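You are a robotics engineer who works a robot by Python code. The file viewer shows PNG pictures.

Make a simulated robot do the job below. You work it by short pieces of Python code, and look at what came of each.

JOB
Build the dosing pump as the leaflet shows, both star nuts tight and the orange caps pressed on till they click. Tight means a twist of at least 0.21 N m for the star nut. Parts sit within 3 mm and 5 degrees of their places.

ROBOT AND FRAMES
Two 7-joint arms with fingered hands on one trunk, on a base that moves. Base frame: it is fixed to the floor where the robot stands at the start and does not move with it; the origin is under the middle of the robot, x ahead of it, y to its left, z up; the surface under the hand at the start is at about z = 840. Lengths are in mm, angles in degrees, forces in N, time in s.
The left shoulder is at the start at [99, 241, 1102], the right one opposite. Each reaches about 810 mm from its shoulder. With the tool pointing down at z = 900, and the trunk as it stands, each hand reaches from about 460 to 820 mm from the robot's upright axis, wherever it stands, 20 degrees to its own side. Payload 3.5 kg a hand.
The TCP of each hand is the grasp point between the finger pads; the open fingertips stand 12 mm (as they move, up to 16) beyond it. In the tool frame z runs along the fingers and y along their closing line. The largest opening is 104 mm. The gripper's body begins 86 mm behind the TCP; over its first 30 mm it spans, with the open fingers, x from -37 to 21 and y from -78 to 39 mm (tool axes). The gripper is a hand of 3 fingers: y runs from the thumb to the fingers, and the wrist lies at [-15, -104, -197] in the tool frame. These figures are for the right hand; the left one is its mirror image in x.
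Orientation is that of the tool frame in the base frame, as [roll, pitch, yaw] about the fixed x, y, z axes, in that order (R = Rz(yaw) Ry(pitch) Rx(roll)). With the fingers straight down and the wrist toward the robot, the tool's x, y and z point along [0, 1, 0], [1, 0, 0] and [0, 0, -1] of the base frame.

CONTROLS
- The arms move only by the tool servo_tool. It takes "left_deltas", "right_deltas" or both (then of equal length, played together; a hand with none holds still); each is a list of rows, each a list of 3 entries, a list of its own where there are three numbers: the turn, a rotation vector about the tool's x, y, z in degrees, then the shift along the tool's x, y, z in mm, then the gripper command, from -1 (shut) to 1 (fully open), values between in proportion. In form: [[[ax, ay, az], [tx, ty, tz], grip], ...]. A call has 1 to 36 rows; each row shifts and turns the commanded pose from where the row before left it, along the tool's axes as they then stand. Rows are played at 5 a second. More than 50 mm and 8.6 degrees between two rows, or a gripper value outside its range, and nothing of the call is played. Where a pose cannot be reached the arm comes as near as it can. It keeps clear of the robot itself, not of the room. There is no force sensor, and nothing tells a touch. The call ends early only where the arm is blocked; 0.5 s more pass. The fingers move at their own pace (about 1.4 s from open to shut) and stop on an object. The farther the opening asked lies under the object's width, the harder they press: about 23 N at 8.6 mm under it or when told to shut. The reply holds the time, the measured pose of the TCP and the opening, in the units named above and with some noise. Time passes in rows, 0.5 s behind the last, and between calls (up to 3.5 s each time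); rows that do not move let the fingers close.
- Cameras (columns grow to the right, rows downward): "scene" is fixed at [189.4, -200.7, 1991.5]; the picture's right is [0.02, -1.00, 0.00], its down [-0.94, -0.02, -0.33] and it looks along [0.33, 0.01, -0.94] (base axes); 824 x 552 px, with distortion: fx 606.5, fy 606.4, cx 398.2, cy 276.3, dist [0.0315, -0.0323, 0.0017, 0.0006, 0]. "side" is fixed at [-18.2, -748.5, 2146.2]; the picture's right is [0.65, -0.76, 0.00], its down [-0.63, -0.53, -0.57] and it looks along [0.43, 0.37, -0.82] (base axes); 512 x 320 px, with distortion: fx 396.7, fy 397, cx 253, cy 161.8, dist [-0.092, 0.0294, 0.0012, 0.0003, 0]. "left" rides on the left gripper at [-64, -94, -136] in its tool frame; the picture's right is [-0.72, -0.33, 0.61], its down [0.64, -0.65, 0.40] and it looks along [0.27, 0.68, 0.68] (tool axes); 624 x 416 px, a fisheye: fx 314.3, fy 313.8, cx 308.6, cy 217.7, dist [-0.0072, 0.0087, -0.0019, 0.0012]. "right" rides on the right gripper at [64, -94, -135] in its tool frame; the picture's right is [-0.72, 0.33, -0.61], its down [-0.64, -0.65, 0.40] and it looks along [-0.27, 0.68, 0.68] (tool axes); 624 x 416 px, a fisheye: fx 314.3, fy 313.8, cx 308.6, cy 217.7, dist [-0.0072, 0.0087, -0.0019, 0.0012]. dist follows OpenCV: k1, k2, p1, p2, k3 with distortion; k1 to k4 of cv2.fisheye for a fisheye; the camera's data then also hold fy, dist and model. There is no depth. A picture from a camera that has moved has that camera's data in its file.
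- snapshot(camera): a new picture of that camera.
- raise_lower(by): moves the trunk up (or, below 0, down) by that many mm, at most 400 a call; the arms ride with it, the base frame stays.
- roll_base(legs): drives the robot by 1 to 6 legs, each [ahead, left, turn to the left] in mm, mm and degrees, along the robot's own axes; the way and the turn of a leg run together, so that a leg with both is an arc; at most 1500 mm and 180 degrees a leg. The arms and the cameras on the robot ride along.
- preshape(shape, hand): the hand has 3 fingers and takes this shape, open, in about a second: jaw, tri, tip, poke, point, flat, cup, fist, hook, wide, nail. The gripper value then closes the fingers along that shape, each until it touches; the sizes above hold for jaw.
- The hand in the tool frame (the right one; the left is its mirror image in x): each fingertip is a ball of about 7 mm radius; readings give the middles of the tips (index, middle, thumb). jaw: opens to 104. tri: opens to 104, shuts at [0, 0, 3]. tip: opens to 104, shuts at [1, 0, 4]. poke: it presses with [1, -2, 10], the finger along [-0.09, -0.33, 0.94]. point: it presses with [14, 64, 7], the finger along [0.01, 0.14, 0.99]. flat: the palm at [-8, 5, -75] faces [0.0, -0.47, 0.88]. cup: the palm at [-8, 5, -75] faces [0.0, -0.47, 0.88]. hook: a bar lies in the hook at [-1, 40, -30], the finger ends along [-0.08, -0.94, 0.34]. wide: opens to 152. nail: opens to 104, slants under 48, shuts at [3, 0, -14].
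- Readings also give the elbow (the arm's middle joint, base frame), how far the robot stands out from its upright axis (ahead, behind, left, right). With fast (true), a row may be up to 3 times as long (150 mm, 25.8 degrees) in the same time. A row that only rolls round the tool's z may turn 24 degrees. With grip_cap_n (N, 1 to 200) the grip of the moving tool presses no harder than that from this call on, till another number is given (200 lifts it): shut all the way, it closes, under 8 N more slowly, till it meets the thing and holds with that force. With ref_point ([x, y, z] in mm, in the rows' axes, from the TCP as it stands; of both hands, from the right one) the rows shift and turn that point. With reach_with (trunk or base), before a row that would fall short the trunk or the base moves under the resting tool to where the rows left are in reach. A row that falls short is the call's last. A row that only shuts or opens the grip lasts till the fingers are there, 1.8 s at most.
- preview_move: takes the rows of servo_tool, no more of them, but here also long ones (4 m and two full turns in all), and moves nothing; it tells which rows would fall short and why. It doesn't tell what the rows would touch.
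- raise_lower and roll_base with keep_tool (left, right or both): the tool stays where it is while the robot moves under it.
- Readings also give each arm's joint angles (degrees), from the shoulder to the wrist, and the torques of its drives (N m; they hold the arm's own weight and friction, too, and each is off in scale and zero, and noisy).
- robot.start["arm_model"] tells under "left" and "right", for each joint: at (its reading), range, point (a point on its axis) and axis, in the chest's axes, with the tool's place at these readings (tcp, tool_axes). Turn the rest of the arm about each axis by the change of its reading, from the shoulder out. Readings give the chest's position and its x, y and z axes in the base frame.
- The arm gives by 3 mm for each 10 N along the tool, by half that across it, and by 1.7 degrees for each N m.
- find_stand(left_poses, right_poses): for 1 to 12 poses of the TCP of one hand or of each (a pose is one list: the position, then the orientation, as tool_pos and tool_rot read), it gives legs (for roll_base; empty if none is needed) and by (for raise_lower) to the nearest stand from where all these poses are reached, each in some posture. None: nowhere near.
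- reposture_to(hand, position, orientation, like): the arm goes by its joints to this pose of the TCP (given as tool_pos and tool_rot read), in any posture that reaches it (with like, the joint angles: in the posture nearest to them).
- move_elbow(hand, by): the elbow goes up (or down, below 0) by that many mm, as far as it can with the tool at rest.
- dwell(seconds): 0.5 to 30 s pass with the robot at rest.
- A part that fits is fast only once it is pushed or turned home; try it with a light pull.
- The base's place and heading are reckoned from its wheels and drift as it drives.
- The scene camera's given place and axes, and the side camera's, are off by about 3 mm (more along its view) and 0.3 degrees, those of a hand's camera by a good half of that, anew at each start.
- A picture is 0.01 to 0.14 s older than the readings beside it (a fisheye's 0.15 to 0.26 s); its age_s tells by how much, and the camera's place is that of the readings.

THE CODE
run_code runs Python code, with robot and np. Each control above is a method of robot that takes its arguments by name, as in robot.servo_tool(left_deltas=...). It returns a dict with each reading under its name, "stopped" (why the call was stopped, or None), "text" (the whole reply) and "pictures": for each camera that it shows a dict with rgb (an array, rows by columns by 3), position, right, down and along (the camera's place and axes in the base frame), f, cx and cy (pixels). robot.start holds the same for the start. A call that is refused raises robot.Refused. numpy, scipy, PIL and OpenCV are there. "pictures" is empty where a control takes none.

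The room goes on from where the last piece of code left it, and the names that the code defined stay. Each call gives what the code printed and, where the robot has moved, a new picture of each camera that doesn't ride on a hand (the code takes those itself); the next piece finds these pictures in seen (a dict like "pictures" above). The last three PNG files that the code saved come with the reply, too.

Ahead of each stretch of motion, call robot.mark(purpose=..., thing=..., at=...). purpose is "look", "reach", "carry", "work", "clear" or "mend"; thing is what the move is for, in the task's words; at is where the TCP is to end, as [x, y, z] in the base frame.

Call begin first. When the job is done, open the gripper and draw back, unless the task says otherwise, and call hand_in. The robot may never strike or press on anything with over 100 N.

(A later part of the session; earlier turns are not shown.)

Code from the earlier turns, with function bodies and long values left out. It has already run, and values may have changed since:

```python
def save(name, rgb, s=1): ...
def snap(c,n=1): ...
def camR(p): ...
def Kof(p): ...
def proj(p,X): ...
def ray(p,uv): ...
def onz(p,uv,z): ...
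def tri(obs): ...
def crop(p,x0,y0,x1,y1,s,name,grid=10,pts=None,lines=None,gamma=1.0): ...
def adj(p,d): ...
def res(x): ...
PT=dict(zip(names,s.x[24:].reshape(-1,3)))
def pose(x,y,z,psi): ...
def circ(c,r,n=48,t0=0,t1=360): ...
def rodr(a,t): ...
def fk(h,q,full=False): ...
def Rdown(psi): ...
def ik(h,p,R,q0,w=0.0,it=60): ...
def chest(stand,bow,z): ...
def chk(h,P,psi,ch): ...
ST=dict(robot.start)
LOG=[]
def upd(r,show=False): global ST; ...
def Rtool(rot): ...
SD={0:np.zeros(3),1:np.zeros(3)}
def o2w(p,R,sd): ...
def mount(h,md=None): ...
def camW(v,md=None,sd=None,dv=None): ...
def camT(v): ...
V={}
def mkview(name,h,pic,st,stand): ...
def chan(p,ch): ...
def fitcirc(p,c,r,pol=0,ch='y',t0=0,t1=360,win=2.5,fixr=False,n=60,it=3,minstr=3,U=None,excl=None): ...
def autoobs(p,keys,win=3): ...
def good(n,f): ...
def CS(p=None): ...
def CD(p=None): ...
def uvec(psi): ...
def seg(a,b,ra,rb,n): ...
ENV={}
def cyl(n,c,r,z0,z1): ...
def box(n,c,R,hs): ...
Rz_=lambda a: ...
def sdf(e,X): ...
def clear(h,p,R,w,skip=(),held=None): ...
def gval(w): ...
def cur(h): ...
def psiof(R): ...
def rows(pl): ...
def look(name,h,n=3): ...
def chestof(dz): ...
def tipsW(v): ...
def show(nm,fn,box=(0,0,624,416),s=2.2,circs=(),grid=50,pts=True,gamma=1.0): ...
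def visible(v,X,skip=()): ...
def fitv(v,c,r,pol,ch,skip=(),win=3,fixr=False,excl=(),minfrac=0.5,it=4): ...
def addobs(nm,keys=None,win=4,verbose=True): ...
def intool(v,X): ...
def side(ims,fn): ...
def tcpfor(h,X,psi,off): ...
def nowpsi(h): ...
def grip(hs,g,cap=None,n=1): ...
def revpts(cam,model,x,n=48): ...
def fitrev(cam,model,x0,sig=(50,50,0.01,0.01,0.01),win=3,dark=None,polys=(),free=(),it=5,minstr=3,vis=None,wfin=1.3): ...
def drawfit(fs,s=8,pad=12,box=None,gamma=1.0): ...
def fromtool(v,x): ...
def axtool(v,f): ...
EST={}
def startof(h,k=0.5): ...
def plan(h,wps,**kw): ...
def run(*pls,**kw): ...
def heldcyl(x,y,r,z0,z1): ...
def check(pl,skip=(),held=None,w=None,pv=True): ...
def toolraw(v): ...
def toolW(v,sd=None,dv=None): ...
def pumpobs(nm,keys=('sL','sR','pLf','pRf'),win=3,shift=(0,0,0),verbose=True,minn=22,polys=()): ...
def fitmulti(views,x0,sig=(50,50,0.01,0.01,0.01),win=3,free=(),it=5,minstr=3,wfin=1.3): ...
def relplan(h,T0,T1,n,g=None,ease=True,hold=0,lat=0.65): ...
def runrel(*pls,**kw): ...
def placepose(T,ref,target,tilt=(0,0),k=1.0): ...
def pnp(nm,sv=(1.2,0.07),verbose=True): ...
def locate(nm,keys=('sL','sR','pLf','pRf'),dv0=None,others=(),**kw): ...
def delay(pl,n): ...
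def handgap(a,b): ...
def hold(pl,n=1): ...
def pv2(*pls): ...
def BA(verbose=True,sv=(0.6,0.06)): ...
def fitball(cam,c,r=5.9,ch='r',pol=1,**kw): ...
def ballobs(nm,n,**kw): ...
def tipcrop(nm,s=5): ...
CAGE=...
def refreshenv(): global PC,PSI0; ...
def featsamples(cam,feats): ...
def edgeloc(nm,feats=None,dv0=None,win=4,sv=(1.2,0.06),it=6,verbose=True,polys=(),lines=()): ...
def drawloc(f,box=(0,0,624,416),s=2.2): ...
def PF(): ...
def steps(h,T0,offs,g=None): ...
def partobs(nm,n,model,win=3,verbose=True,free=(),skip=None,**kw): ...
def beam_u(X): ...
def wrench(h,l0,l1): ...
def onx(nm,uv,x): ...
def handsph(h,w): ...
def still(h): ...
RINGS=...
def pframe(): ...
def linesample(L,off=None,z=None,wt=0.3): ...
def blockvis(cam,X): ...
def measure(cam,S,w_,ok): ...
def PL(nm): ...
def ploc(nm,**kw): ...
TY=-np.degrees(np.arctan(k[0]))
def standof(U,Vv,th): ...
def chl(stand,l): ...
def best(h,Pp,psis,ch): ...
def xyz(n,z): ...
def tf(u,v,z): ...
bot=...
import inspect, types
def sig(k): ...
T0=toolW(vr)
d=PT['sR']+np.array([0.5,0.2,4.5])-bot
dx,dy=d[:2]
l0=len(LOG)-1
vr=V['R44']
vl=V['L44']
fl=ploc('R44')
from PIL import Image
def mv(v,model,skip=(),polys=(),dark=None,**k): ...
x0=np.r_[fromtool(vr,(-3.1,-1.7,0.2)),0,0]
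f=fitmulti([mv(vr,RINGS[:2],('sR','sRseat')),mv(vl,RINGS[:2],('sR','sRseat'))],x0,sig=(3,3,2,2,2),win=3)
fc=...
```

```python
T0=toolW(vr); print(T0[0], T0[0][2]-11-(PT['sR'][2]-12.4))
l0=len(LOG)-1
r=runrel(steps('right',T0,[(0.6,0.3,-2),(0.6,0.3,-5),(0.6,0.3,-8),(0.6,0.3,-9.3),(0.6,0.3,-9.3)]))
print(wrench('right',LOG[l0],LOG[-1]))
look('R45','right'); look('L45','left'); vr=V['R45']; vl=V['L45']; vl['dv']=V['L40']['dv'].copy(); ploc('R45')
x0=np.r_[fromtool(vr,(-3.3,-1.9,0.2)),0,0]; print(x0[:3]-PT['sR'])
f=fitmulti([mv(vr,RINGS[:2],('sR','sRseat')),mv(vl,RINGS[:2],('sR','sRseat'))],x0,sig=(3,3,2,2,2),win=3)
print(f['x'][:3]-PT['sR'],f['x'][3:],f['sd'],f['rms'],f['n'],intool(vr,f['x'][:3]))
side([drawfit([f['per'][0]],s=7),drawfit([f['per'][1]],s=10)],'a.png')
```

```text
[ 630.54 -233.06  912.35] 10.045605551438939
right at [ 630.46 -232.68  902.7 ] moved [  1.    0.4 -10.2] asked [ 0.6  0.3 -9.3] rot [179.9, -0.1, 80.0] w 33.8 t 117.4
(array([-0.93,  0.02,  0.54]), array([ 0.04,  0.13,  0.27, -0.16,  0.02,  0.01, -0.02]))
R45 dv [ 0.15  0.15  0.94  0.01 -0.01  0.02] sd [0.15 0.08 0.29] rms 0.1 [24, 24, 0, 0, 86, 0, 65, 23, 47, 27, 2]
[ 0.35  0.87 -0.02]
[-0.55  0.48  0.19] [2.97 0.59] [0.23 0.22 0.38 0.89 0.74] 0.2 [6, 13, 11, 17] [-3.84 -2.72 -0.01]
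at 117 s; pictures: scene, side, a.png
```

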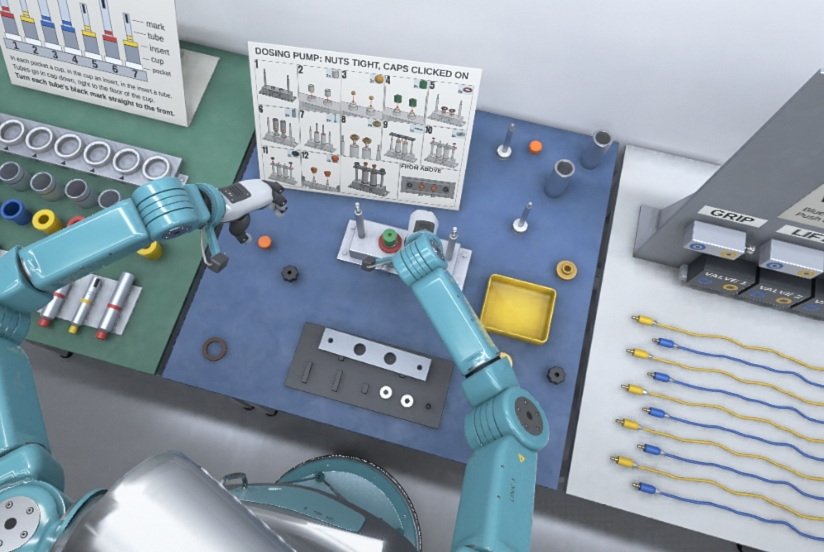

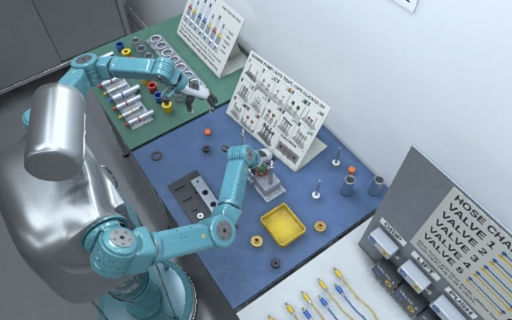

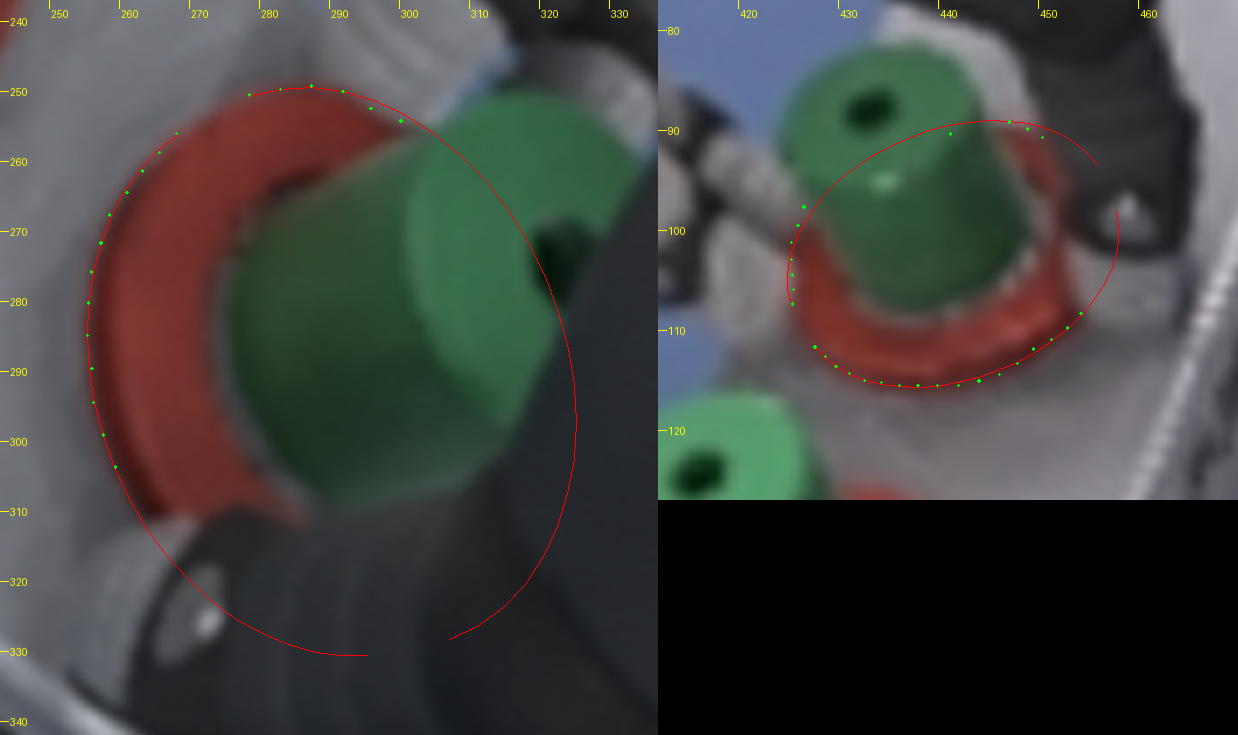

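```python
robot.mark(purpose="clear",thing="red sealing ring",at=[float(x) for x in ST['right_tool_pos']])
r=grip(['right'],gval(54),n=2)
look('R46','right'); look('L46','left'); vr=V['R46']; vl=V['L46']; vl['dv']=V['L40']['dv'].copy(); ploc('R46')
f=fitmulti([mv(vr,RINGS[:2],('sR','sRseat')),mv(vl,RINGS[:2],('sR','sRseat'))],np.r_[PT['sR']+[0,0,-8],0,0],sig=(3,3,3,2,2),win=3)
print(f['x'][:3]-PT['sR'],f['x'][3:],f['sd'],f['rms'],f['n'])
side([drawfit([f['per'][0]],s=7),drawfit([f['per'][1]],s=10)],'a.png')
```

```text
right w 53.5 [[6.6, 34.7, 4.5], [-10.9, 33.9, 4.0], [0.1, -35.5, 3.1]] [ 630.56 -232.58  902.8 ] [179.9, -0.2, 80.1] t 118.8
R46 dv [ 0.3  -0.03  0.08 -0.01 -0.02 -0.01] sd [0.16 0.08 0.31] rms 0.1 [24, 24, 0, 0, 85, 0, 54, 22, 47, 27, 2]
[-0.74  0.01 -5.79] [1.87 0.82] [0.2  0.17 0.34 0.65 0.61] 0.18 [6, 15, 16, 19]
at 119 s; pictures: scene, side, a.png
```

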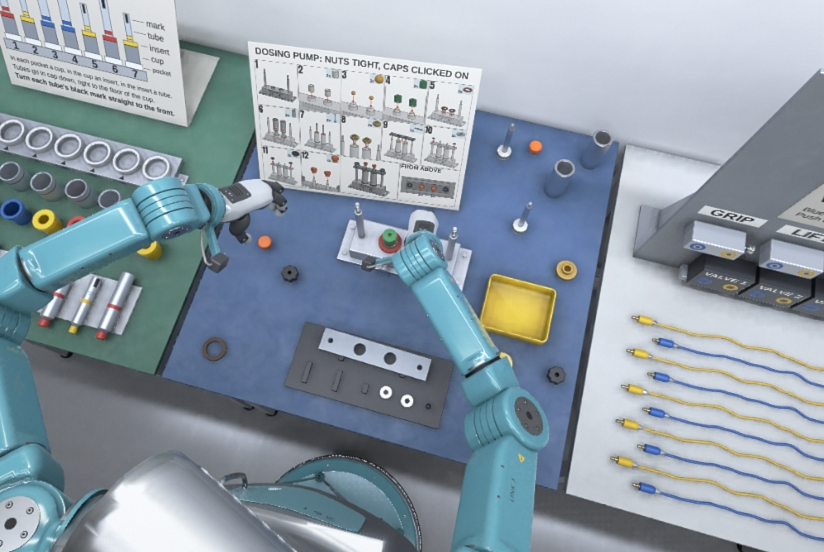

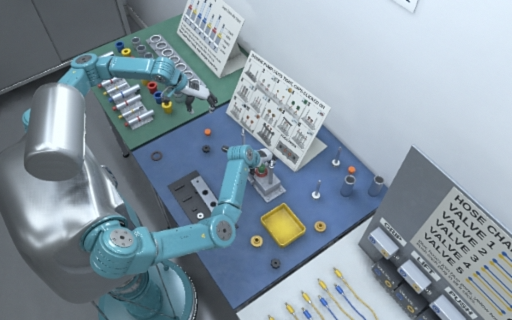

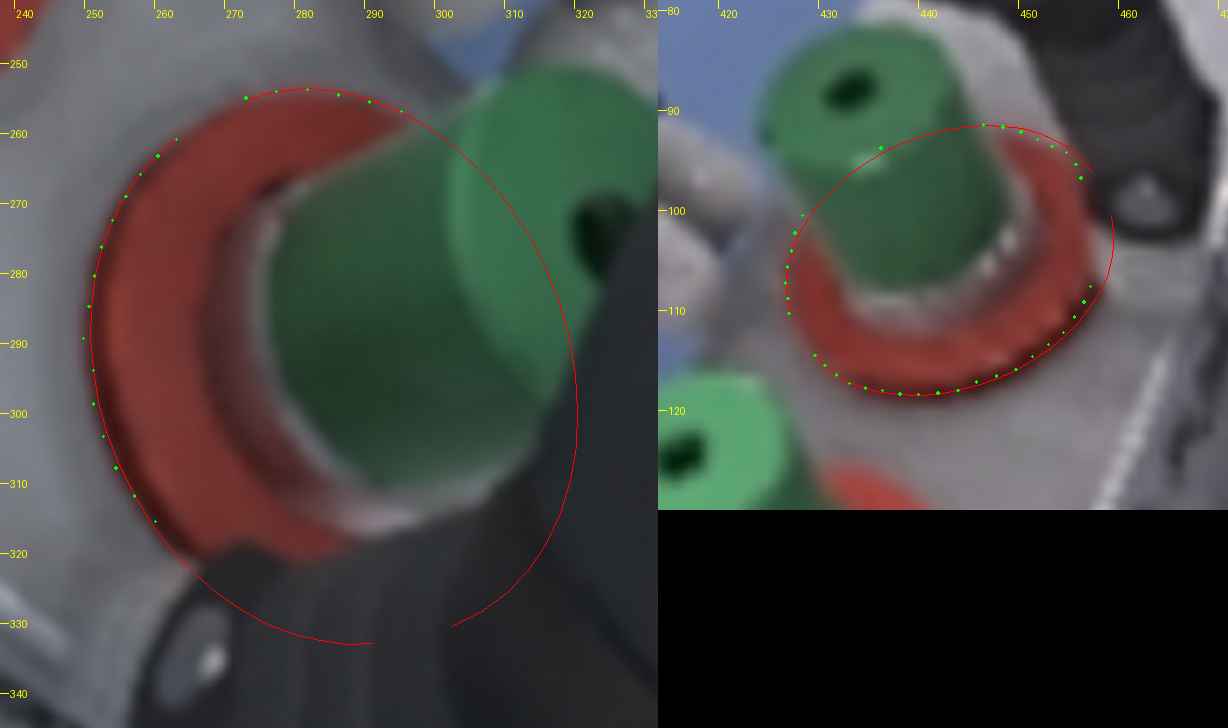

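```python
look('R46','right'); look('L46','left'); vr=V['R46']; vl=V['L46']; vl['dv']=V['L40']['dv'].copy(); ploc('R46')
ims=[]
for k,sk in (('sL',('sL','sLseat','ringL')),('sR',('sR','sRseat'))):
    f=fitmulti([mv(vr,RINGS[:2],sk),mv(vl,RINGS[:2],sk)],np.r_[PT[k]+[0,0,-7],0,0],sig=(3,3,3,2,2),win=3)
    print(k,f['x'][:3]-PT[k],f['x'][3:],f['sd'],f['rms'],f['n'])
    ims+=[drawfit([f['per'][0]],s=5),drawfit([f['per'][1]],s=8)]
side(ims,'a.png')
```

```text
R46 dv [ 0.29 -0.03  0.1  -0.01 -0.02 -0.01] sd [0.16 0.08 0.3 ] rms 0.1 [24, 24, 0, 0, 86, 0, 54, 22, 47, 27, 2]
sL [ 0.86 -0.46 -7.31] [2.3  3.49] [0.14 0.08 0.25 0.61 0.62] 0.34 [13, 24, 18, 24]
sR [-0.83  0.01 -5.73] [1.91 0.38] [0.24 0.19 0.39 0.79 0.75] 0.21 [6, 15, 14, 19]
at 119 s; pictures: a.png
```

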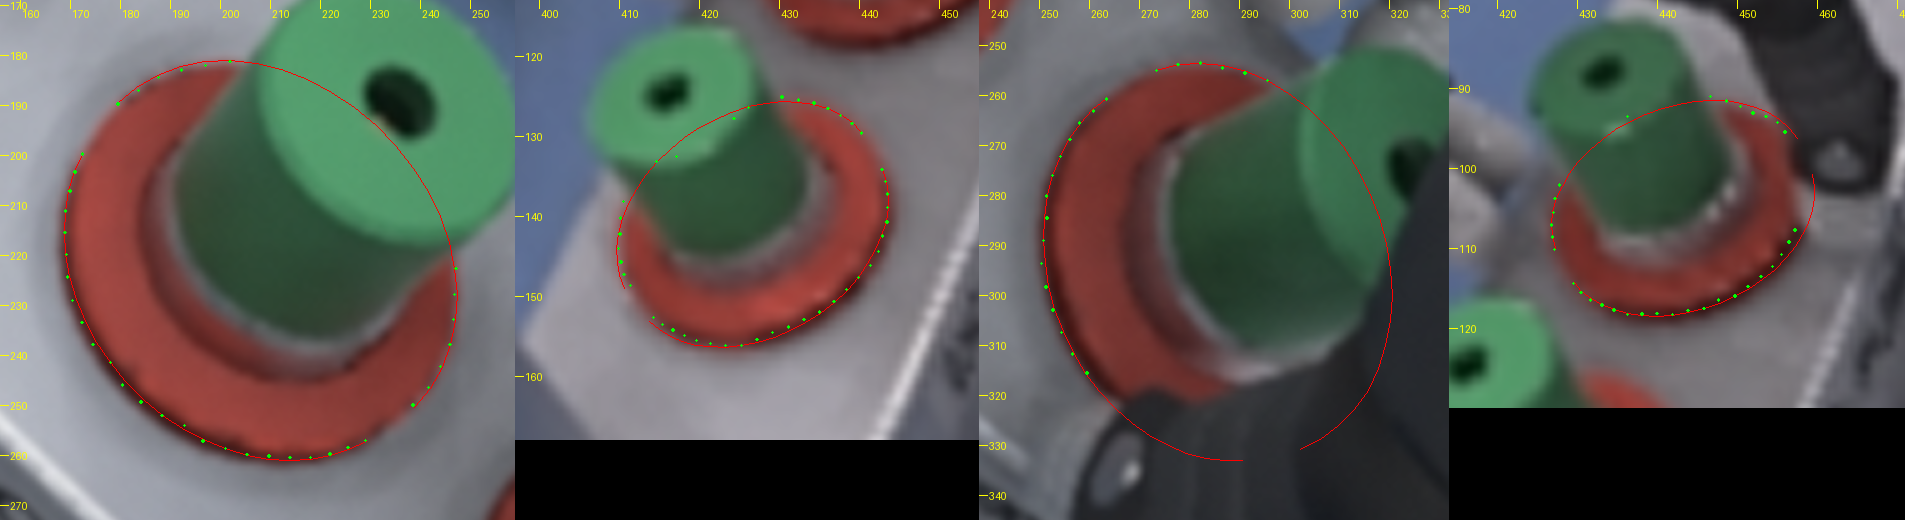

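```python
cyl('ringR',PT['sR'],23,891,896)
print(ENV['sRseat'],ENV['sLseat'],ENV['bar1'],ENV['p2'])
SB=standof(98,-150,37); print(SB)
print({k:ST[k] for k in ST if k not in('text','pictures')})
S1=(42.3,-29.3,-11.9)
for P in [(680,-380,1060),(720,-430,1060),(750,-470,1040),(790,-518,1000)]:
    print(P,[chk('right',P,-14,chl(S1,l)) for l in (170,100,30)],[chk('right',P,-14,chl(SB,l)) for l in (170,100,30)])
for ps in (-42,-30,-20,-10):
    print(ps,[chk('left',(604,34,1059),ps,chl(SB,l)) for l in (250,170,100,30,0)])
```

```text
('c', array([ 628.18, -236.01]), 13.5, 902, 929) ('c', array([ 643.1 , -178.01]), 13.5, 902, 929) ('c', array([ 790.01, -517.92]), 19, 842.3, np.float64(935.0857477381172)) ('c', array([ 698.65, -442.59]), 5, 857, 956)
(np.float64(57.5418809402371), np.float64(-169.68480172914596), np.float64(22.574408231807823))
{'stopped': None, 'time': 118.8, 'left_tool_pos': [604.9, 32.9, 1059.4], 'left_tool_rot': [179.9, -0.4, 48.2], 'left_width': 53.2, 'left_shape': 'jaw', 'left_fingertips': [[-5.7, 33.3, 4.2], [10.3, 33.8, 3.3], [-0.3, -34.9, 3.3]], 'left_joint angles': [78.3, 47.8, -71.7, 102.9, 65.3, -64.3, 25.2], 'left_joint torques': [13.56, 1.11, 4.48, 0.89, 0.07, 0.75, 0.09], 'left_elbow': [389.6, 348.7, 1220.8], 'right_tool_pos': [630.9, -233.3, 902.8], 'right_tool_rot': [179.9, -0.2, 80.1], 'right_width': 53.5, 'right_shape': 'jaw', 'right_fingertips': [[6.6, 34.7, 4.5], [-10.9, 33.9, 4.0], [0.1, -35.5, 3.1]], 'right_joint angles': [56.5, 9.7, -56.2, 65.1, 20.3, -66.0, 45.2], 'right_joint torques': [14.62, -1.09, 2.75, 2.98, -0.29, 0.24, 0.03], 'right_elbow': [274.6, -353.7, 1101.4], 'trunk travel left (down, up)': [-370.0, 384.0], 'robot x, y, heading': [42.3, -29.3, -11.9], 'stands out': [687.0, 240.0, 518.0, 345.0], 'chest position': [68.3, -36.5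, 1276.5], 'chest axes': [[0.9753, -0.2064, -0.0781], [0.207, 0.9783, 0.0], [0.0764, -0.0162, 0.9969]], 'arm_model': {'left': {'at': [133.98, 20.95, -62.66, 90.25, 84.12, -115.17, 66.67], 'range': [[-66.0, 170.0], [-23.0, 147.0], [-147.0, 147.0], [2.0, 144.0], [-164.0, 164.0], [-115.0, 115.0], [-172.0, 172.0]], 'point': [[20.0, 173.5, 0.0], [20.0, 240.5, 0.0], [80.8, 272.9, 58.7], [220.1, 324.5, 211.4], [231.1, 260.6, 279.0], [213.4, 103.3, 382.8], [255.4, 103.3, 347.2]], 'axis': [[0.0, -1.0, 0.0], [-0.6944, 0.0, 0.7196], [-0.672, -0.3575, -0.6485], [0.735, -0.429, -0.5252], [0.0933, 0.8311, -0.5483], [-0.5929, -0.396, -0.7012], [-0.7636, 0.0, 0.6457]], 'slides': [False, False, False, False, False, False, False], 'tcp': [358.9, 88.2, 213.5], 'tool_axes': [[0.0, 1.0, 0.0], [0.9752, 0.0, 0.2213], [0.2213, 0.0, -0.9752]]}, 'right': {'at': [109.09, 59.07, -41.05, 108.25, 81.35, -115.17, 40.59], 'range': [[-66.0, 170.0], [-23.0, 147.0], [-147.0, 147.0], [2.0, 144.0], [-164.0, 164.0], [-115.0, 115.0], [-172.0, 172.0]], 'point': [[20.0, -173.5, 0.0], [20.0, -240.5, 0.0], [64.0, -318.1, 15.2], [174.7, -489.5, 76.5], [201.2, -457.4, 160.3], [223.7, -345.9, 311.6], [265.7, -345.9, 276.1]], 'axis': [[0.0, -1.0, 0.0], [0.3271, 0.0, -0.945], [0.4858, -0.8578, 0.1682], [-0.8261, -0.3877, 0.409], [0.1191, 0.5892, 0.7992], [0.4203, -0.7591, 0.497], [0.7634, -0.0001, -0.6459]], 'slides': [False, False, False, False, False, False, False], 'tcp': [369.2, -330.8, 142.3], 'tool_axes': [[-0.0001, 1.0, -0.0003], [0.9753, 0.0002, 0.221], [0.221, -0.0003, -0.9753]]}}, "left joints allow a turn about the tool's z of": [110.0, -170.0], "right joints allow a turn about the tool's z of": [50.0, -60.0]}
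(680, -380, 1060) [(43, 2), (36, 6), (30, 6)] [(28, 6), (21, 6), (15, 6)]
(720, -430, 1060) [None, (27, 4), (37, 6)] [(35, 6), (27, 6), (19, 6)]
(750, -470, 1040) [None, None, None] [(42, 6), (33, 6), (24, 6)]
(790, -518, 1000) [None, None, None] [(52, 6), (43, 6), (34, 6)]
-42 [(24, 2), (31, 2), (34, 2), (35, 2), (35, 2)]
-30 [(28, 2), (33, 2), (35, 2), (36, 2), (35, 6)]
-20 [(29, 2), (33, 2), (35, 2), (36, 6), (34, 6)]
-10 [(29, 2), (33, 2), (35, 2), (34, 6), (33, 6)]
at 119 s; pictures: none, as the robot has not moved
```

```python
cs=CS(snap('scene',3)); cd=CD(snap('side',3))
def ring(c,r,z): return circ(np.array([c[0],c[1],z]),r,72)
L=[]
for cam,fn,box_,s in ((cs,'a.png',(150,330,650,552),3),(cd,'b.png',(0,100,400,320),4)):
    L=[proj(cam,ring(S1,240,250)),proj(cam,ring(SB,240,250)),proj(cam,np.array([[238,-461,z] for z in np.linspace(0,800,9)])),proj(cam,np.array([tf(307,v,841) for v in np.linspace(-500,400,10)]))]
    crop(cam,*box_,s,fn,grid=50,lines=L,gamma=0.7)
```

```text
at 119 s; pictures: a.png, b.png
```

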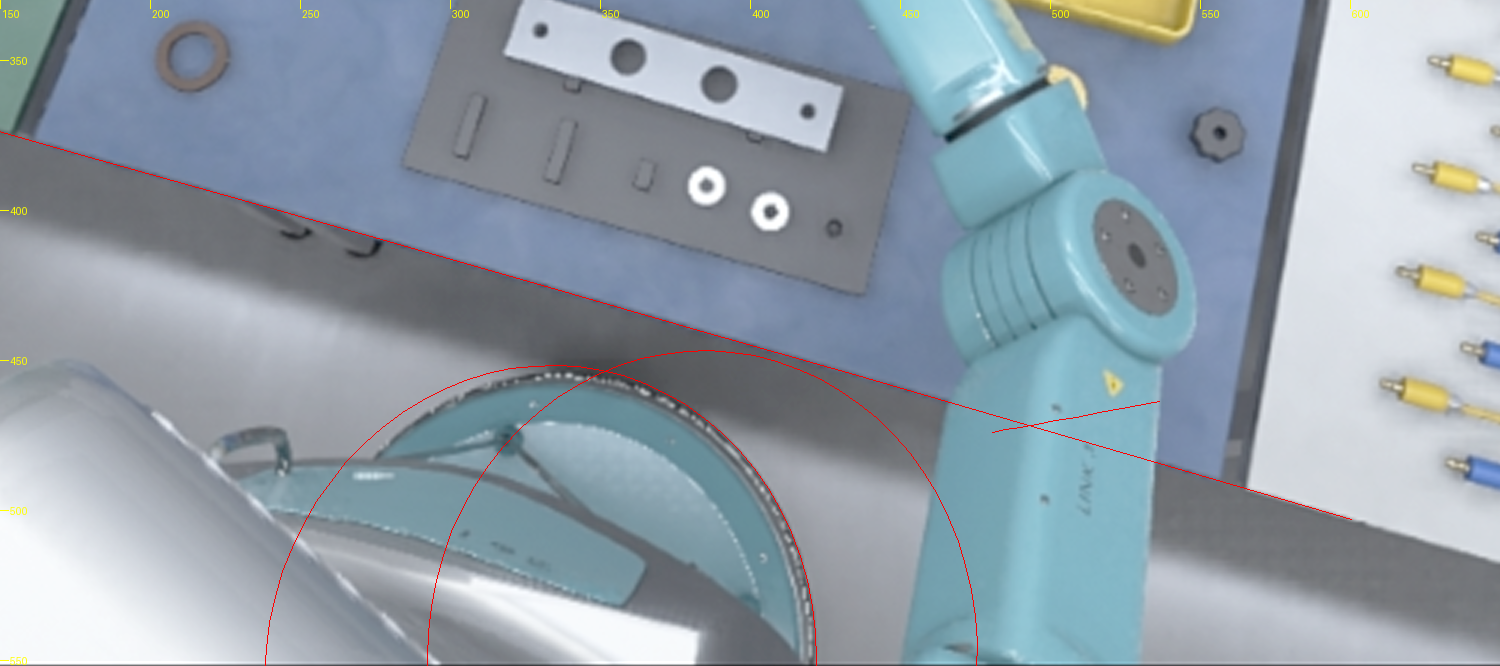

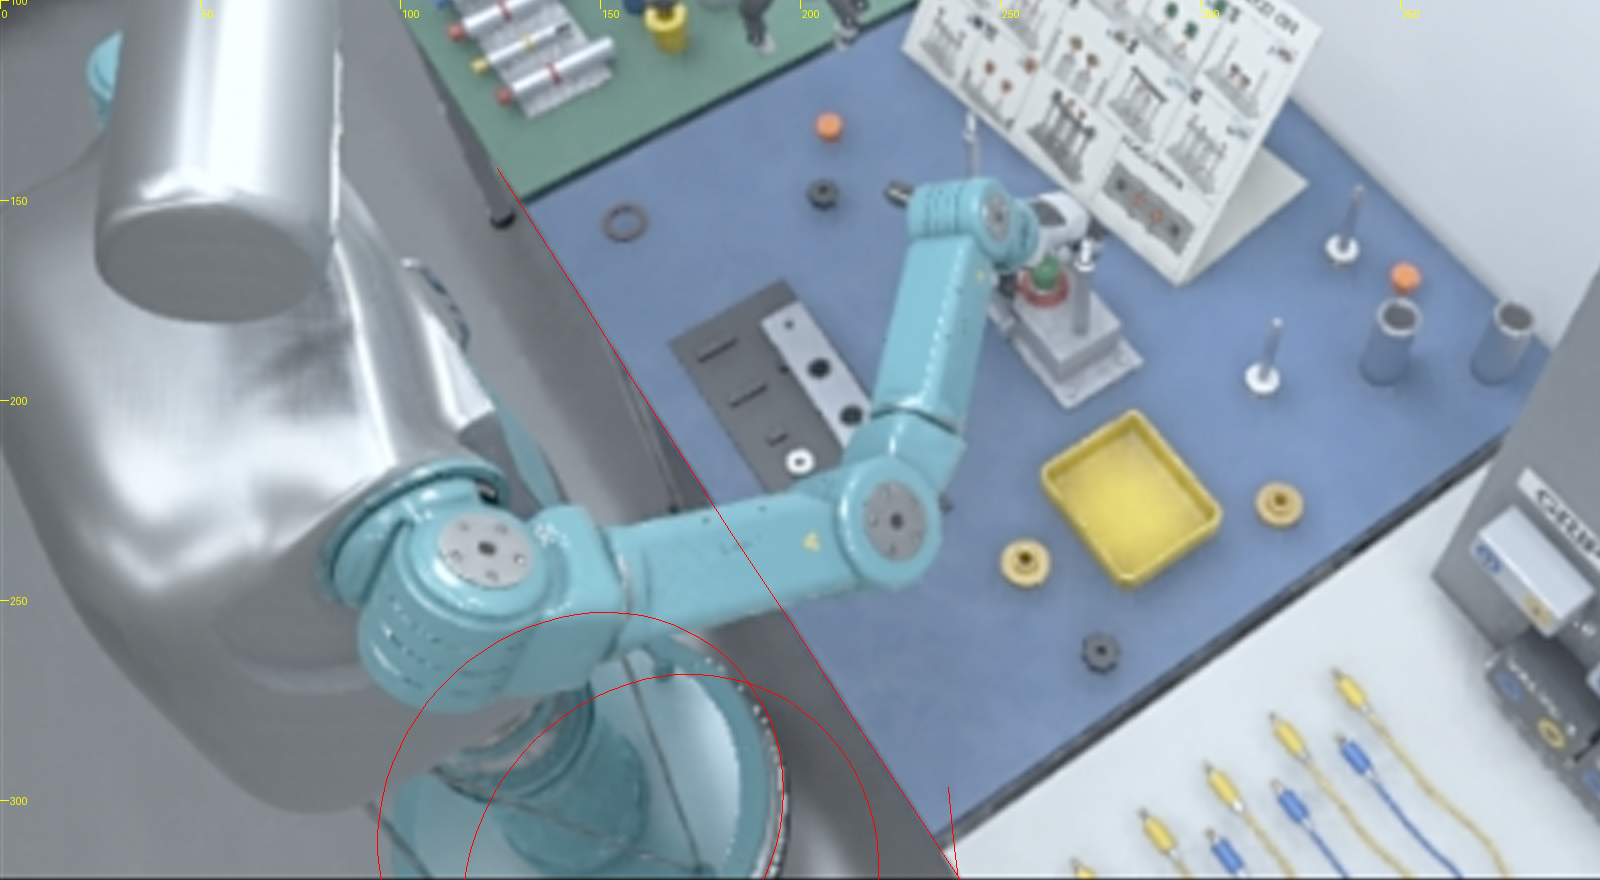

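```python
p0=cur('right')[0]
pl=plan('right',[(p0[0],p0[1],945,-10),(p0[0]+12,p0[1]-6,1010,-11),(668,-300,1058,-13),(705,-420,1058,-14)],g=gval(60),gspan=(0.3,0.9))
c,ok=check(pl,skip=('block',))
if c>2 and ok:
    robot.mark(purpose="reach",thing="grey barrel",at=[790,-518,915])
    r=run(hold(pl,1))
    look('R47','right'); save('a.png',V['R47']['pic']['rgb'],2)
```

```text
right 12 rows; clearance [(3.2, 'ringR', 0.0, 20), (10.8, 'sR', 0.0, 20), (11.5, 'sRseat', 1.7, 20), (13.8, 'pRst', 6.3, 20)] every row is in reach
right at [ 705.95 -422.21 1058.7 ] err [ 0.95 -2.21  0.7 ] rot [-179.6, 0.1, 76.2] w 58.7 t 121.9
at 122 s; pictures: scene, side, a.png
```

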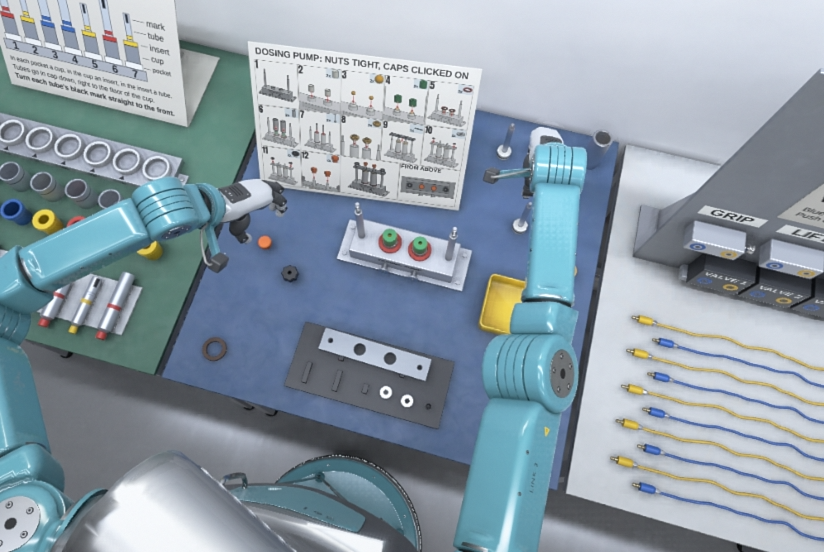

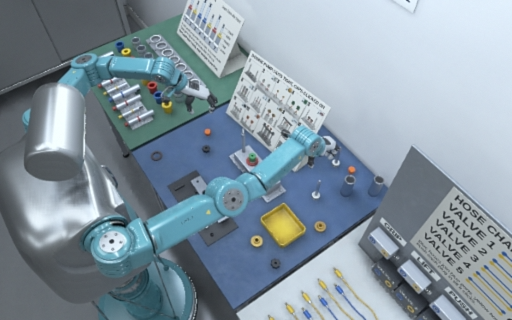

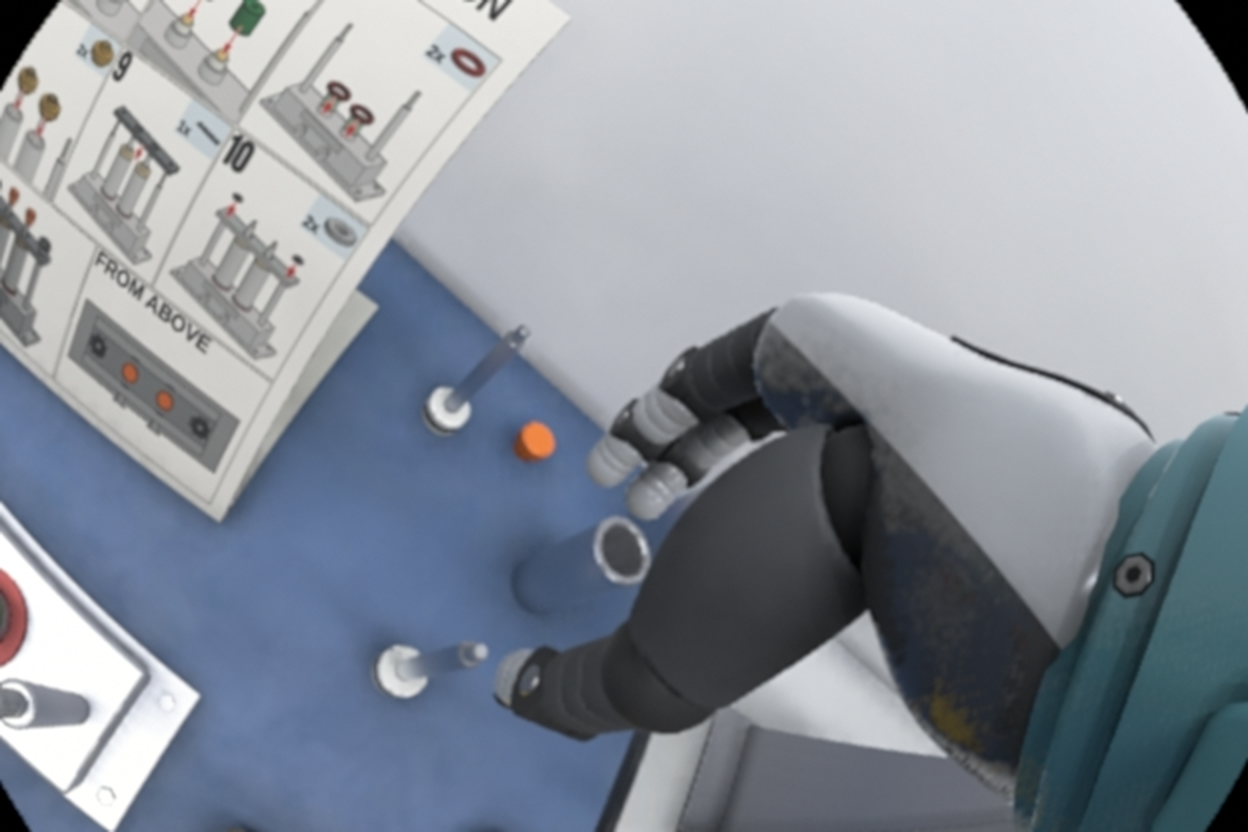

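```python
SC47=snap('scene',6); SDE47=snap('side',4)
x,y,th=ST['robot x, y, heading']; dth=SB[2]-th
d=Rz_(-th-dth/2)@np.array([SB[0]-x,SB[1]-y,0])/np.sinc(dth/360); print(d,dth)
robot.mark(purpose="reach",thing="grey barrel",at=[790,-518,915])
r=upd(robot.roll_base(legs=[[round(float(d[0]),1),round(float(d[1]),1),round(float(dth),1)]],keep_tool='both'))
print({k:r[k] for k in r if k not in('text','pictures')})
STAND=2; SD[2]=SD[1].copy(); EST.clear()
look('R48','right'); look('L48','left')
side([Image.fromarray(V['R48']['pic']['rgb']).resize((936,624)),Image.fromarray(V['L48']['pic']['rgb']).resize((936,624))],'a.png')
```

```text
[   2.15 -143.35    0.  ] 34.47440823180782
{'stopped': None, 'time': 127.4, 'left_tool_pos': [603.7, 33.9, 1059.3], 'left_tool_rot': [-179.7, -0.2, 48.4], 'left_width': 53.2, 'left_shape': 'jaw', 'left_fingertips': [[-5.7, 33.3, 4.2], [10.3, 33.8, 3.3], [-0.3, -34.9, 3.3]], 'left_joint angles': [83.3, 9.5, -71.2, 60.4, 82.6, -63.4, -18.6], 'left_joint torques': [16.92, -0.33, 3.64, 1.63, 0.49, 0.72, 0.12], 'left_elbow': [275.2, 204.9, 1223.9], 'right_tool_pos': [706.6, -422.5, 1058.6], 'right_tool_rot': [-179.9, 0.0, 76.2], 'right_width': 58.4, 'right_shape': 'jaw', 'right_fingertips': [[6.1, 35.9, 3.8], [-10.2, 36.9, 4.0], [-0.6, -37.7, 2.9]], 'right_joint angles': [43.7, 66.2, -28.3, 101.7, 42.9, -86.0, 55.8], 'right_joint torques': [9.0, 7.42, 4.8, 1.22, -0.34, 0.21, -0.05], 'right_elbow': [392.7, -583.8, 1188.0], 'trunk travel left (down, up)': [-369.0, 385.0], 'robot x, y, heading': [56.5, -173.6, 22.5], 'stands out': [632.0, 240.0, 338.0, 583.0], 'chest position': [81.1, -161.9, 1275.1], 'chest axes': [[0.9197, 0.3847, -0.0786], [-0.3859, 0.9225, 0.0001], [0.0726, 0.0303, 0.9969]]}
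at 127 s; pictures: scene, side, a.png
```

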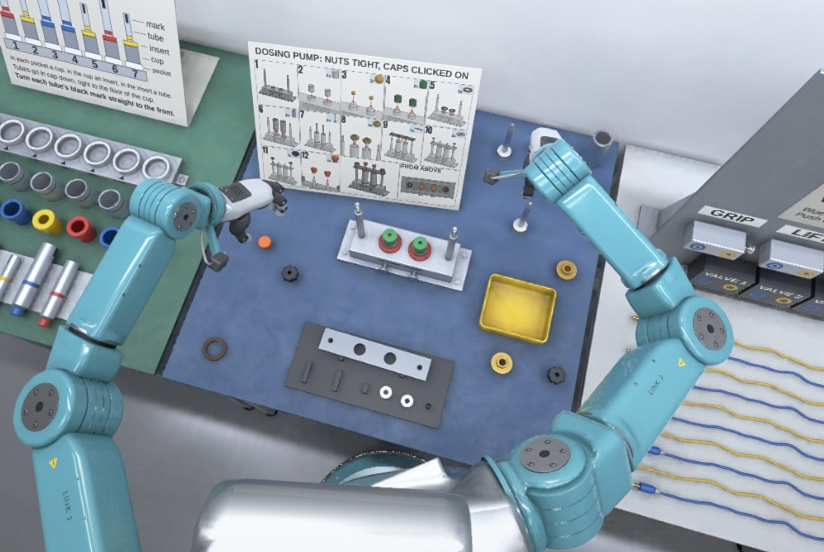

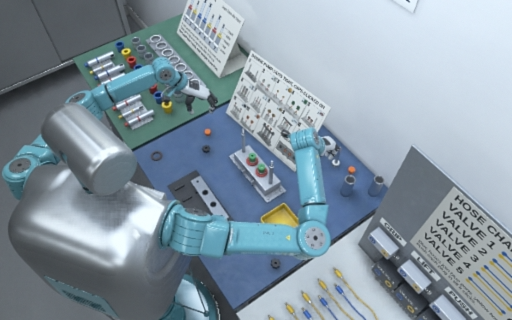

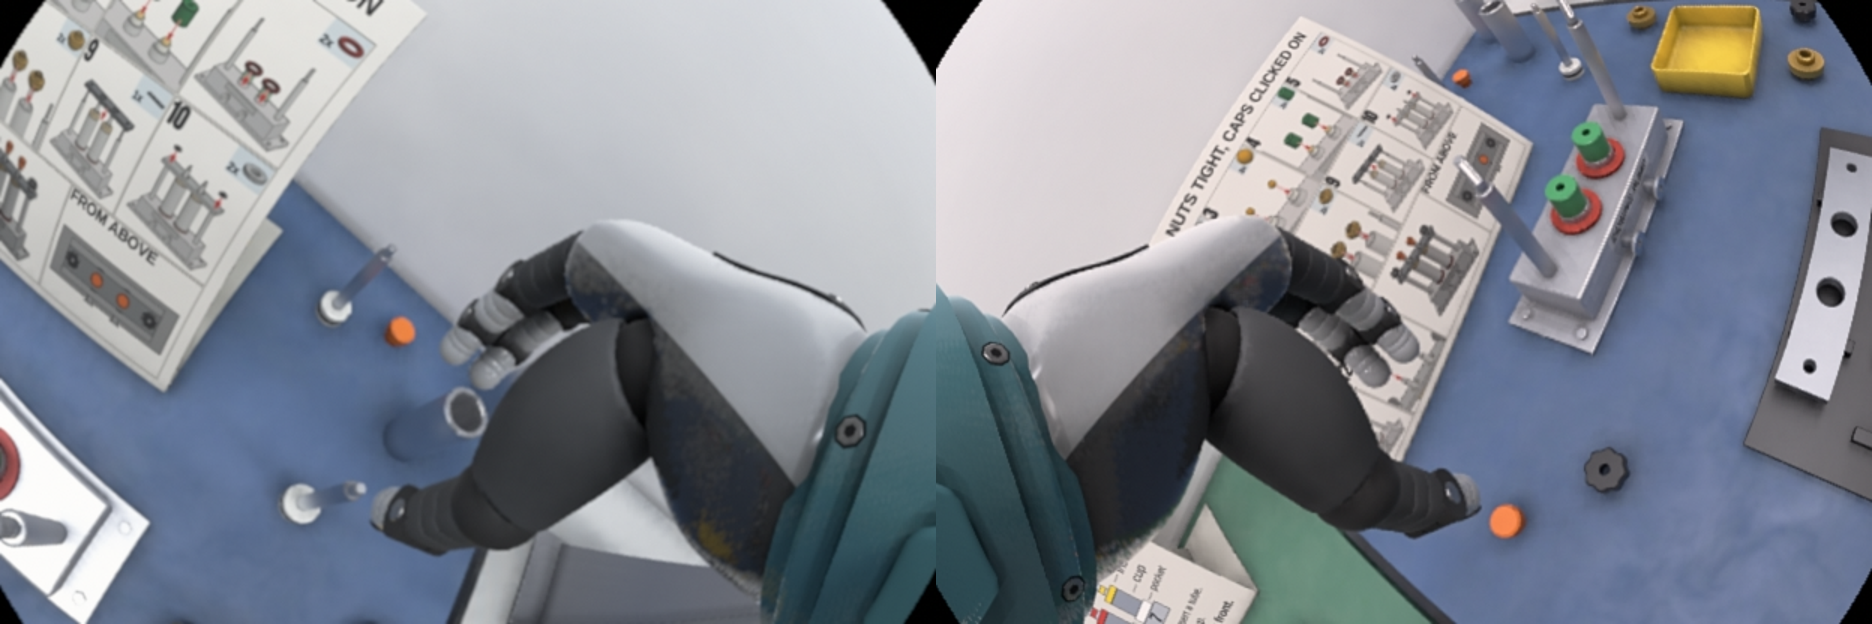

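```python
f1=ploc('L48'); f2=ploc('R48')
for nm in ('R47',): ploc(nm)
cs=CS(snap('scene',4)); cd=CD(snap('side',4))
crop(cs,560,40,824,340,4,'a.png',grid=20); crop(cd,320,100,512,300,6,'b.png',grid=20)
```

```text
L48 dv [ 0.08 -0.47  1.13  0.03 -0.03 -0.12] sd [0.36 0.28 0.5 ] rms 0.2 [24, 24, 24, 17, 90, 76, 66, 38, 56, 27, 7]
R48 dv [ 0.5  -0.02  0.57  0.    0.02 -0.01] sd [0.2  0.26 1.04] rms 0.15 [0, 0, 24, 24, 0, 100, 9, 28, 19, 0, 26]
R47 dv [ 1.16  0.13  0.35  0.01  0.01 -0.02] sd [0.2  0.25 1.01] rms 0.15 [0, 0, 24, 24, 0, 100, 10, 29, 20, 0, 26]
at 127 s; pictures: a.png, b.png
```

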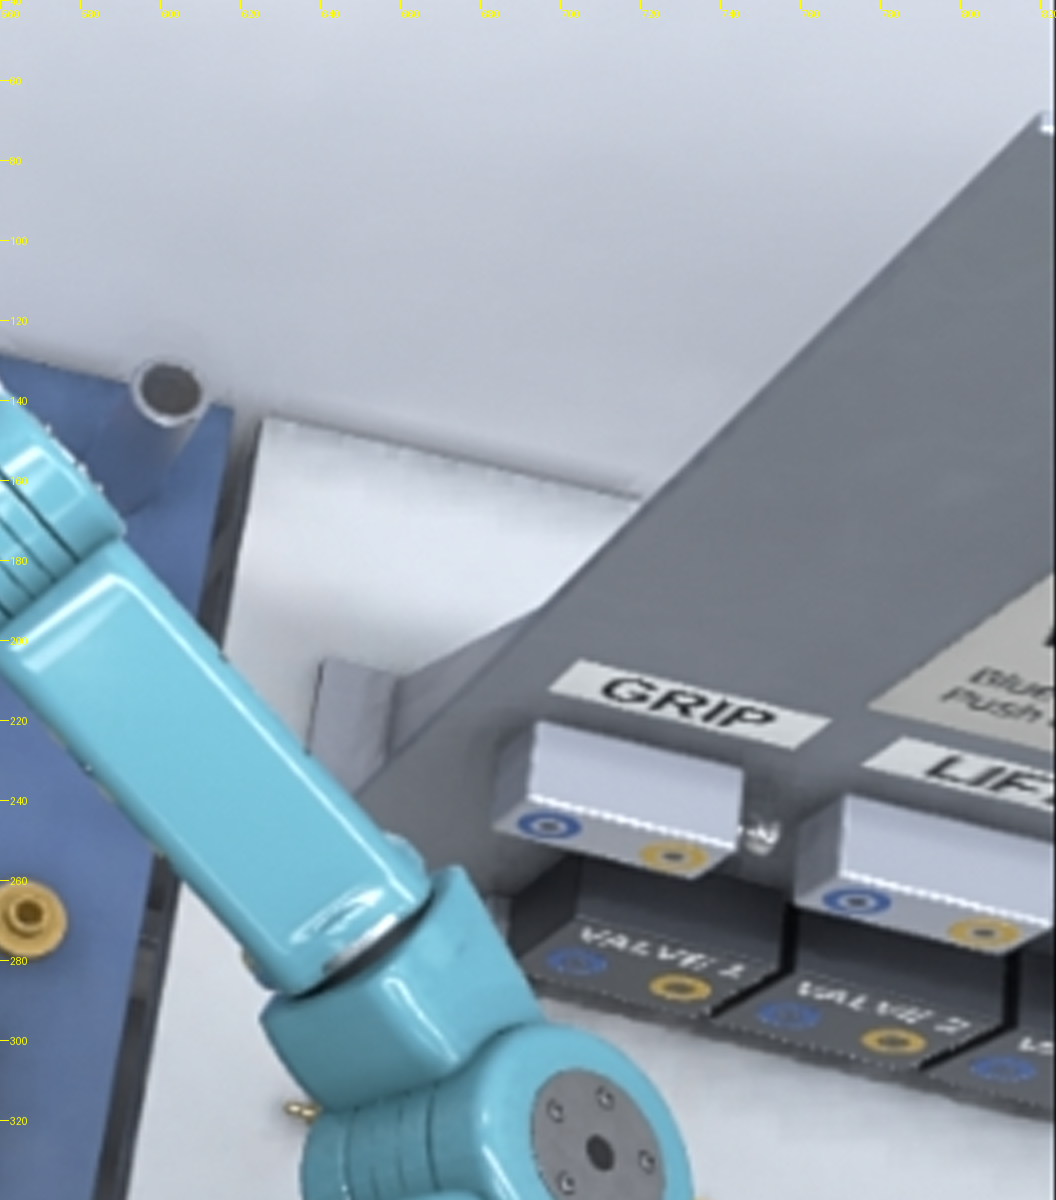

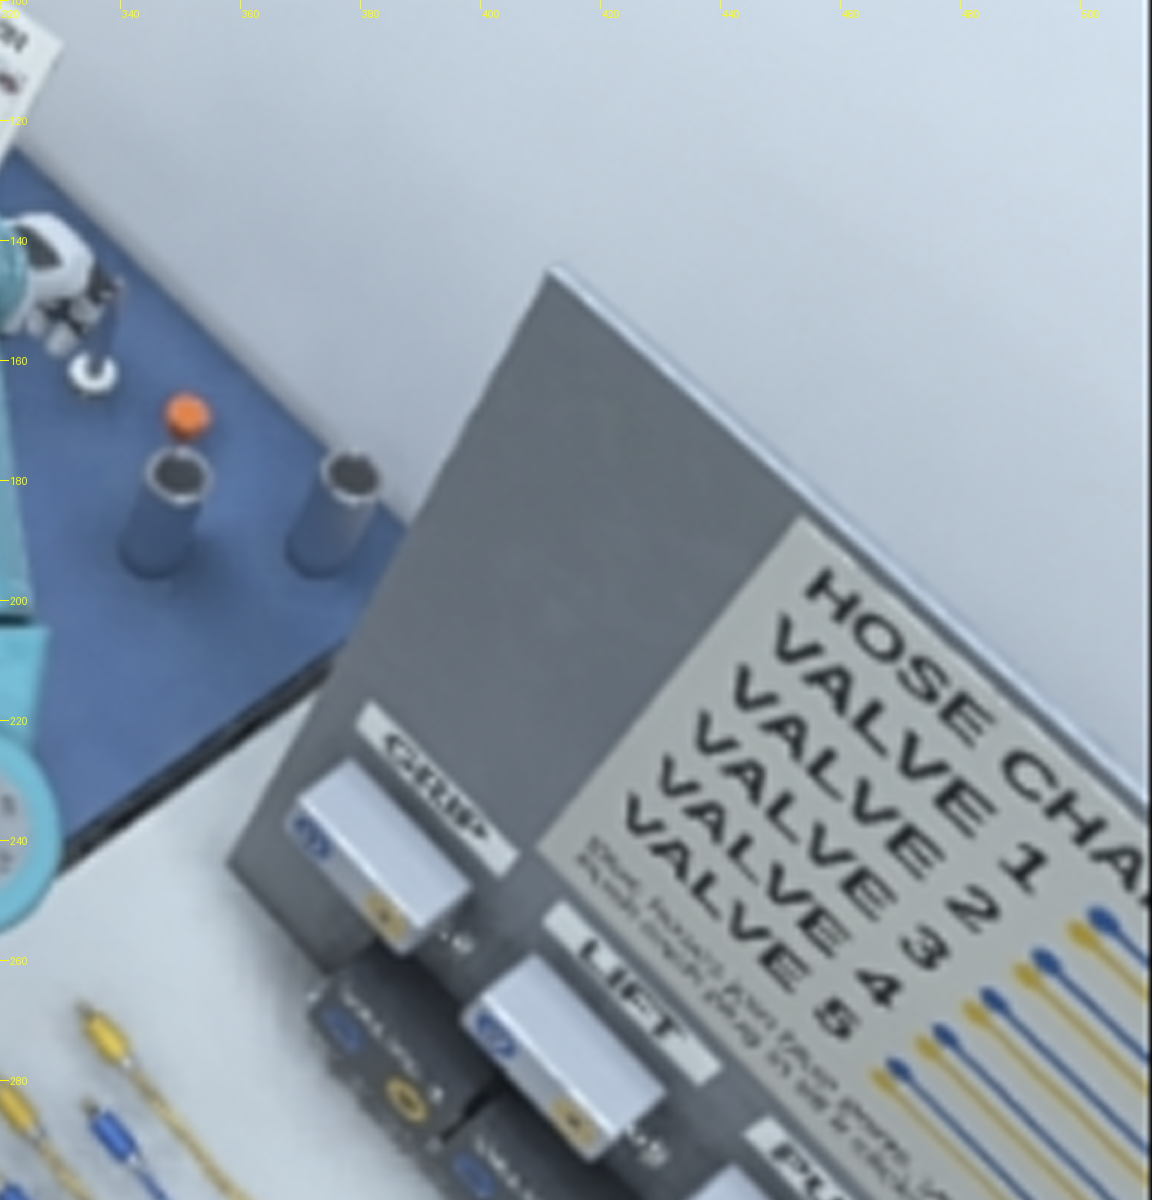

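```python
top,e=tri([(cs,(820,68.5)),(cd,(411.3,145))]); print(top,e)
b_,e=tri([(cs,(635,258)),(cd,(357.8,243.8))]); print(b_,e)
g_,e=tri([(cs,(692.5,238.5)),(cd,(369.8,234))]); print(g_,e)
v_,e=tri([(cs,(688,281)),(cd,(372,268))]); print(v_,e)
SB=(56.5,-173.6,22.5)
def elbow(h,P,psi,ch):
    c,R=ch; q,e,m=ik(h,R.T@(np.array(P,float)-c),R.T@Rdown(psi),ST[h+'_joint angles'],w=0.5,it=40)
    p,Rr,ps,axs=fk(h,q,True); return (c+R@ps[3]).round(0),(c+R@ps[5]).round(0)
for l in (170,120,80,50,20,0):
    ch=chl(SB,l)
    print(l,'bar1',[chk('right',(790,-518,915),ps,ch) for ps in(-25,-14,0)],'bar2',[chk('right',(859,-599,915),ps,ch) for ps in(-40,-30,-20,-10)],'p1',[chk('right',(874,-416,930),ps,ch) for ps in(-14,0)])
    print('    pump',[chk('right',(643,-178,z),ps,ch) for z in (970,1060,1110) for ps in(-14,0)],[chk('right',(628,-236,z),ps,ch) for z in (970,1060,1110) for ps in(-14,0)])
print(elbow('right',(859,-599,915),-30,chl(SB,30)),elbow('right',(790,-518,915),-14,chl(SB,30)))
```

```text
[ 644.46 -668.68 1420.92] [-0.11  0.85  1.09 -1.5 ]
[ 635.18 -669.81  853.37] [ 0.09 -0.39 -0.52  0.48]
[ 597.24 -692.68 1040.45] [-0.13  0.58  0.78 -0.76]
[ 578.4  -754.11  882.01] [ 0.1  -0.41 -0.54  0.48]
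170 bar1 [(56, 4), (56, 4), (52, 4)] bar2 [None, None, None, None] p1 [None, None]
    pump [(20, 6), (27, 6), (21, 6), (23, 6), (23, 6), (24, 6)] [(21, 6), (28, 6), (20, 6), (23, 6), (21, 6), (23, 6)]
120 bar1 [(50, 6), (56, 6), (62, 6)] bar2 [None, None, None, None] p1 [(31, 4), (28, 4)]
    pump [(20, 6), (23, 6), (23, 6), (23, 6), (23, 6), (24, 6)] [(19, 6), (24, 6), (21, 6), (22, 6), (21, 6), (22, 6)]
80 bar1 [(45, 6), (51, 6), (58, 6)] bar2 [(9, 4), (19, 4), (15, 4), None] p1 [(44, 4), (42, 4)]
    pump [(22, 6), (22, 6), (23, 6), (24, 6), (23, 6), (24, 6)] [(19, 6), (20, 4), (21, 6), (21, 6), (21, 6), (22, 6)]
50 bar1 [(41, 6), (48, 6), (54, 6)] bar2 [(29, 4), (32, 4), (31, 4), (24, 4)] p1 [(44, 6), (49, 4)]
    pump [(22, 6), (22, 6), (23, 6), (24, 6), (22, 6), (24, 6)] [(20, 6), (18, 4), (20, 6), (21, 6), (19, 6), (21, 6)]
20 bar1 [(37, 6), (44, 6), (50, 6)] bar2 [(37, 4), (39, 4), (38, 4), (33, 4)] p1 [(40, 6), (45, 6)]
    pump [(23, 6), (23, 6), (22, 6), (23, 6), (20, 6), (22, 6)] [(19, 4), (17, 4), (19, 6), (21, 6), (17, 6), (20, 6)]
0 bar1 [(35, 6), (42, 6), (48, 6)] bar2 [(40, 6), (42, 4), (41, 4), (37, 4)] p1 [(37, 6), (42, 6)]
    pump [(23, 6), (23, 6), (21, 6), (23, 6), (18, 6), (21, 6)] [(18, 4), (16, 4), (17, 6), (20, 6), (15, 6), (18, 6)]
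(array([ 488., -514., 1075.]), array([ 761., -560., 1112.])) (array([ 422., -587., 1062.]), array([ 685., -507., 1112.]))
at 127 s; pictures: none, as the robot has not moved
```

```python
box('panel',np.array([640,-669,1130])-uvec(TY+90)*300,Rz_(TY),(8,300,292)); box('panel2',np.array([615,-697,945])-uvec(TY+90)*280,Rz_(TY),(22,280,102))
BART=[('c',19,0,1,'y','all'),('c',15.3,0,-1,'y','all')]
def sv(cam,model,**k): return dict(cam=cam,model=model,vis=None,polys=k.pop('polys',()),dark=None,**k)
c47=CS(SC47); d47=CD(SDE47)
f=fitmulti([mv(V['R47'],BART,('bar1',)),mv(V['R48'],BART,('bar1',)),sv(cd,BART)],np.r_[PT['bar1'],0,0],sig=(3,3,3,.01,.01),win=3,free=(0,1))
print(f['x'],f['ex'],f['sd'],f['rms'],f['n'])
side([drawfit(p,s=10) for p in f['per']],'a.png')
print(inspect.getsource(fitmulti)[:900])
```

```text
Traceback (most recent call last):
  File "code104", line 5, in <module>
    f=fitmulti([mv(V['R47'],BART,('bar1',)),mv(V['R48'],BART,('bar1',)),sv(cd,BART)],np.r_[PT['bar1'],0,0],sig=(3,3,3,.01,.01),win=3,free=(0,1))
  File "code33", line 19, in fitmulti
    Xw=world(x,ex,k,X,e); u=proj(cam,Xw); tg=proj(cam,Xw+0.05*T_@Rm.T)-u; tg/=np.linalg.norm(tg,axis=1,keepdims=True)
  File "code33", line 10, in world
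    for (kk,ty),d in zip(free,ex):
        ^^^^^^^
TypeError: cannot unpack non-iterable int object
at 127 s; pictures: none, as the robot has not moved
```

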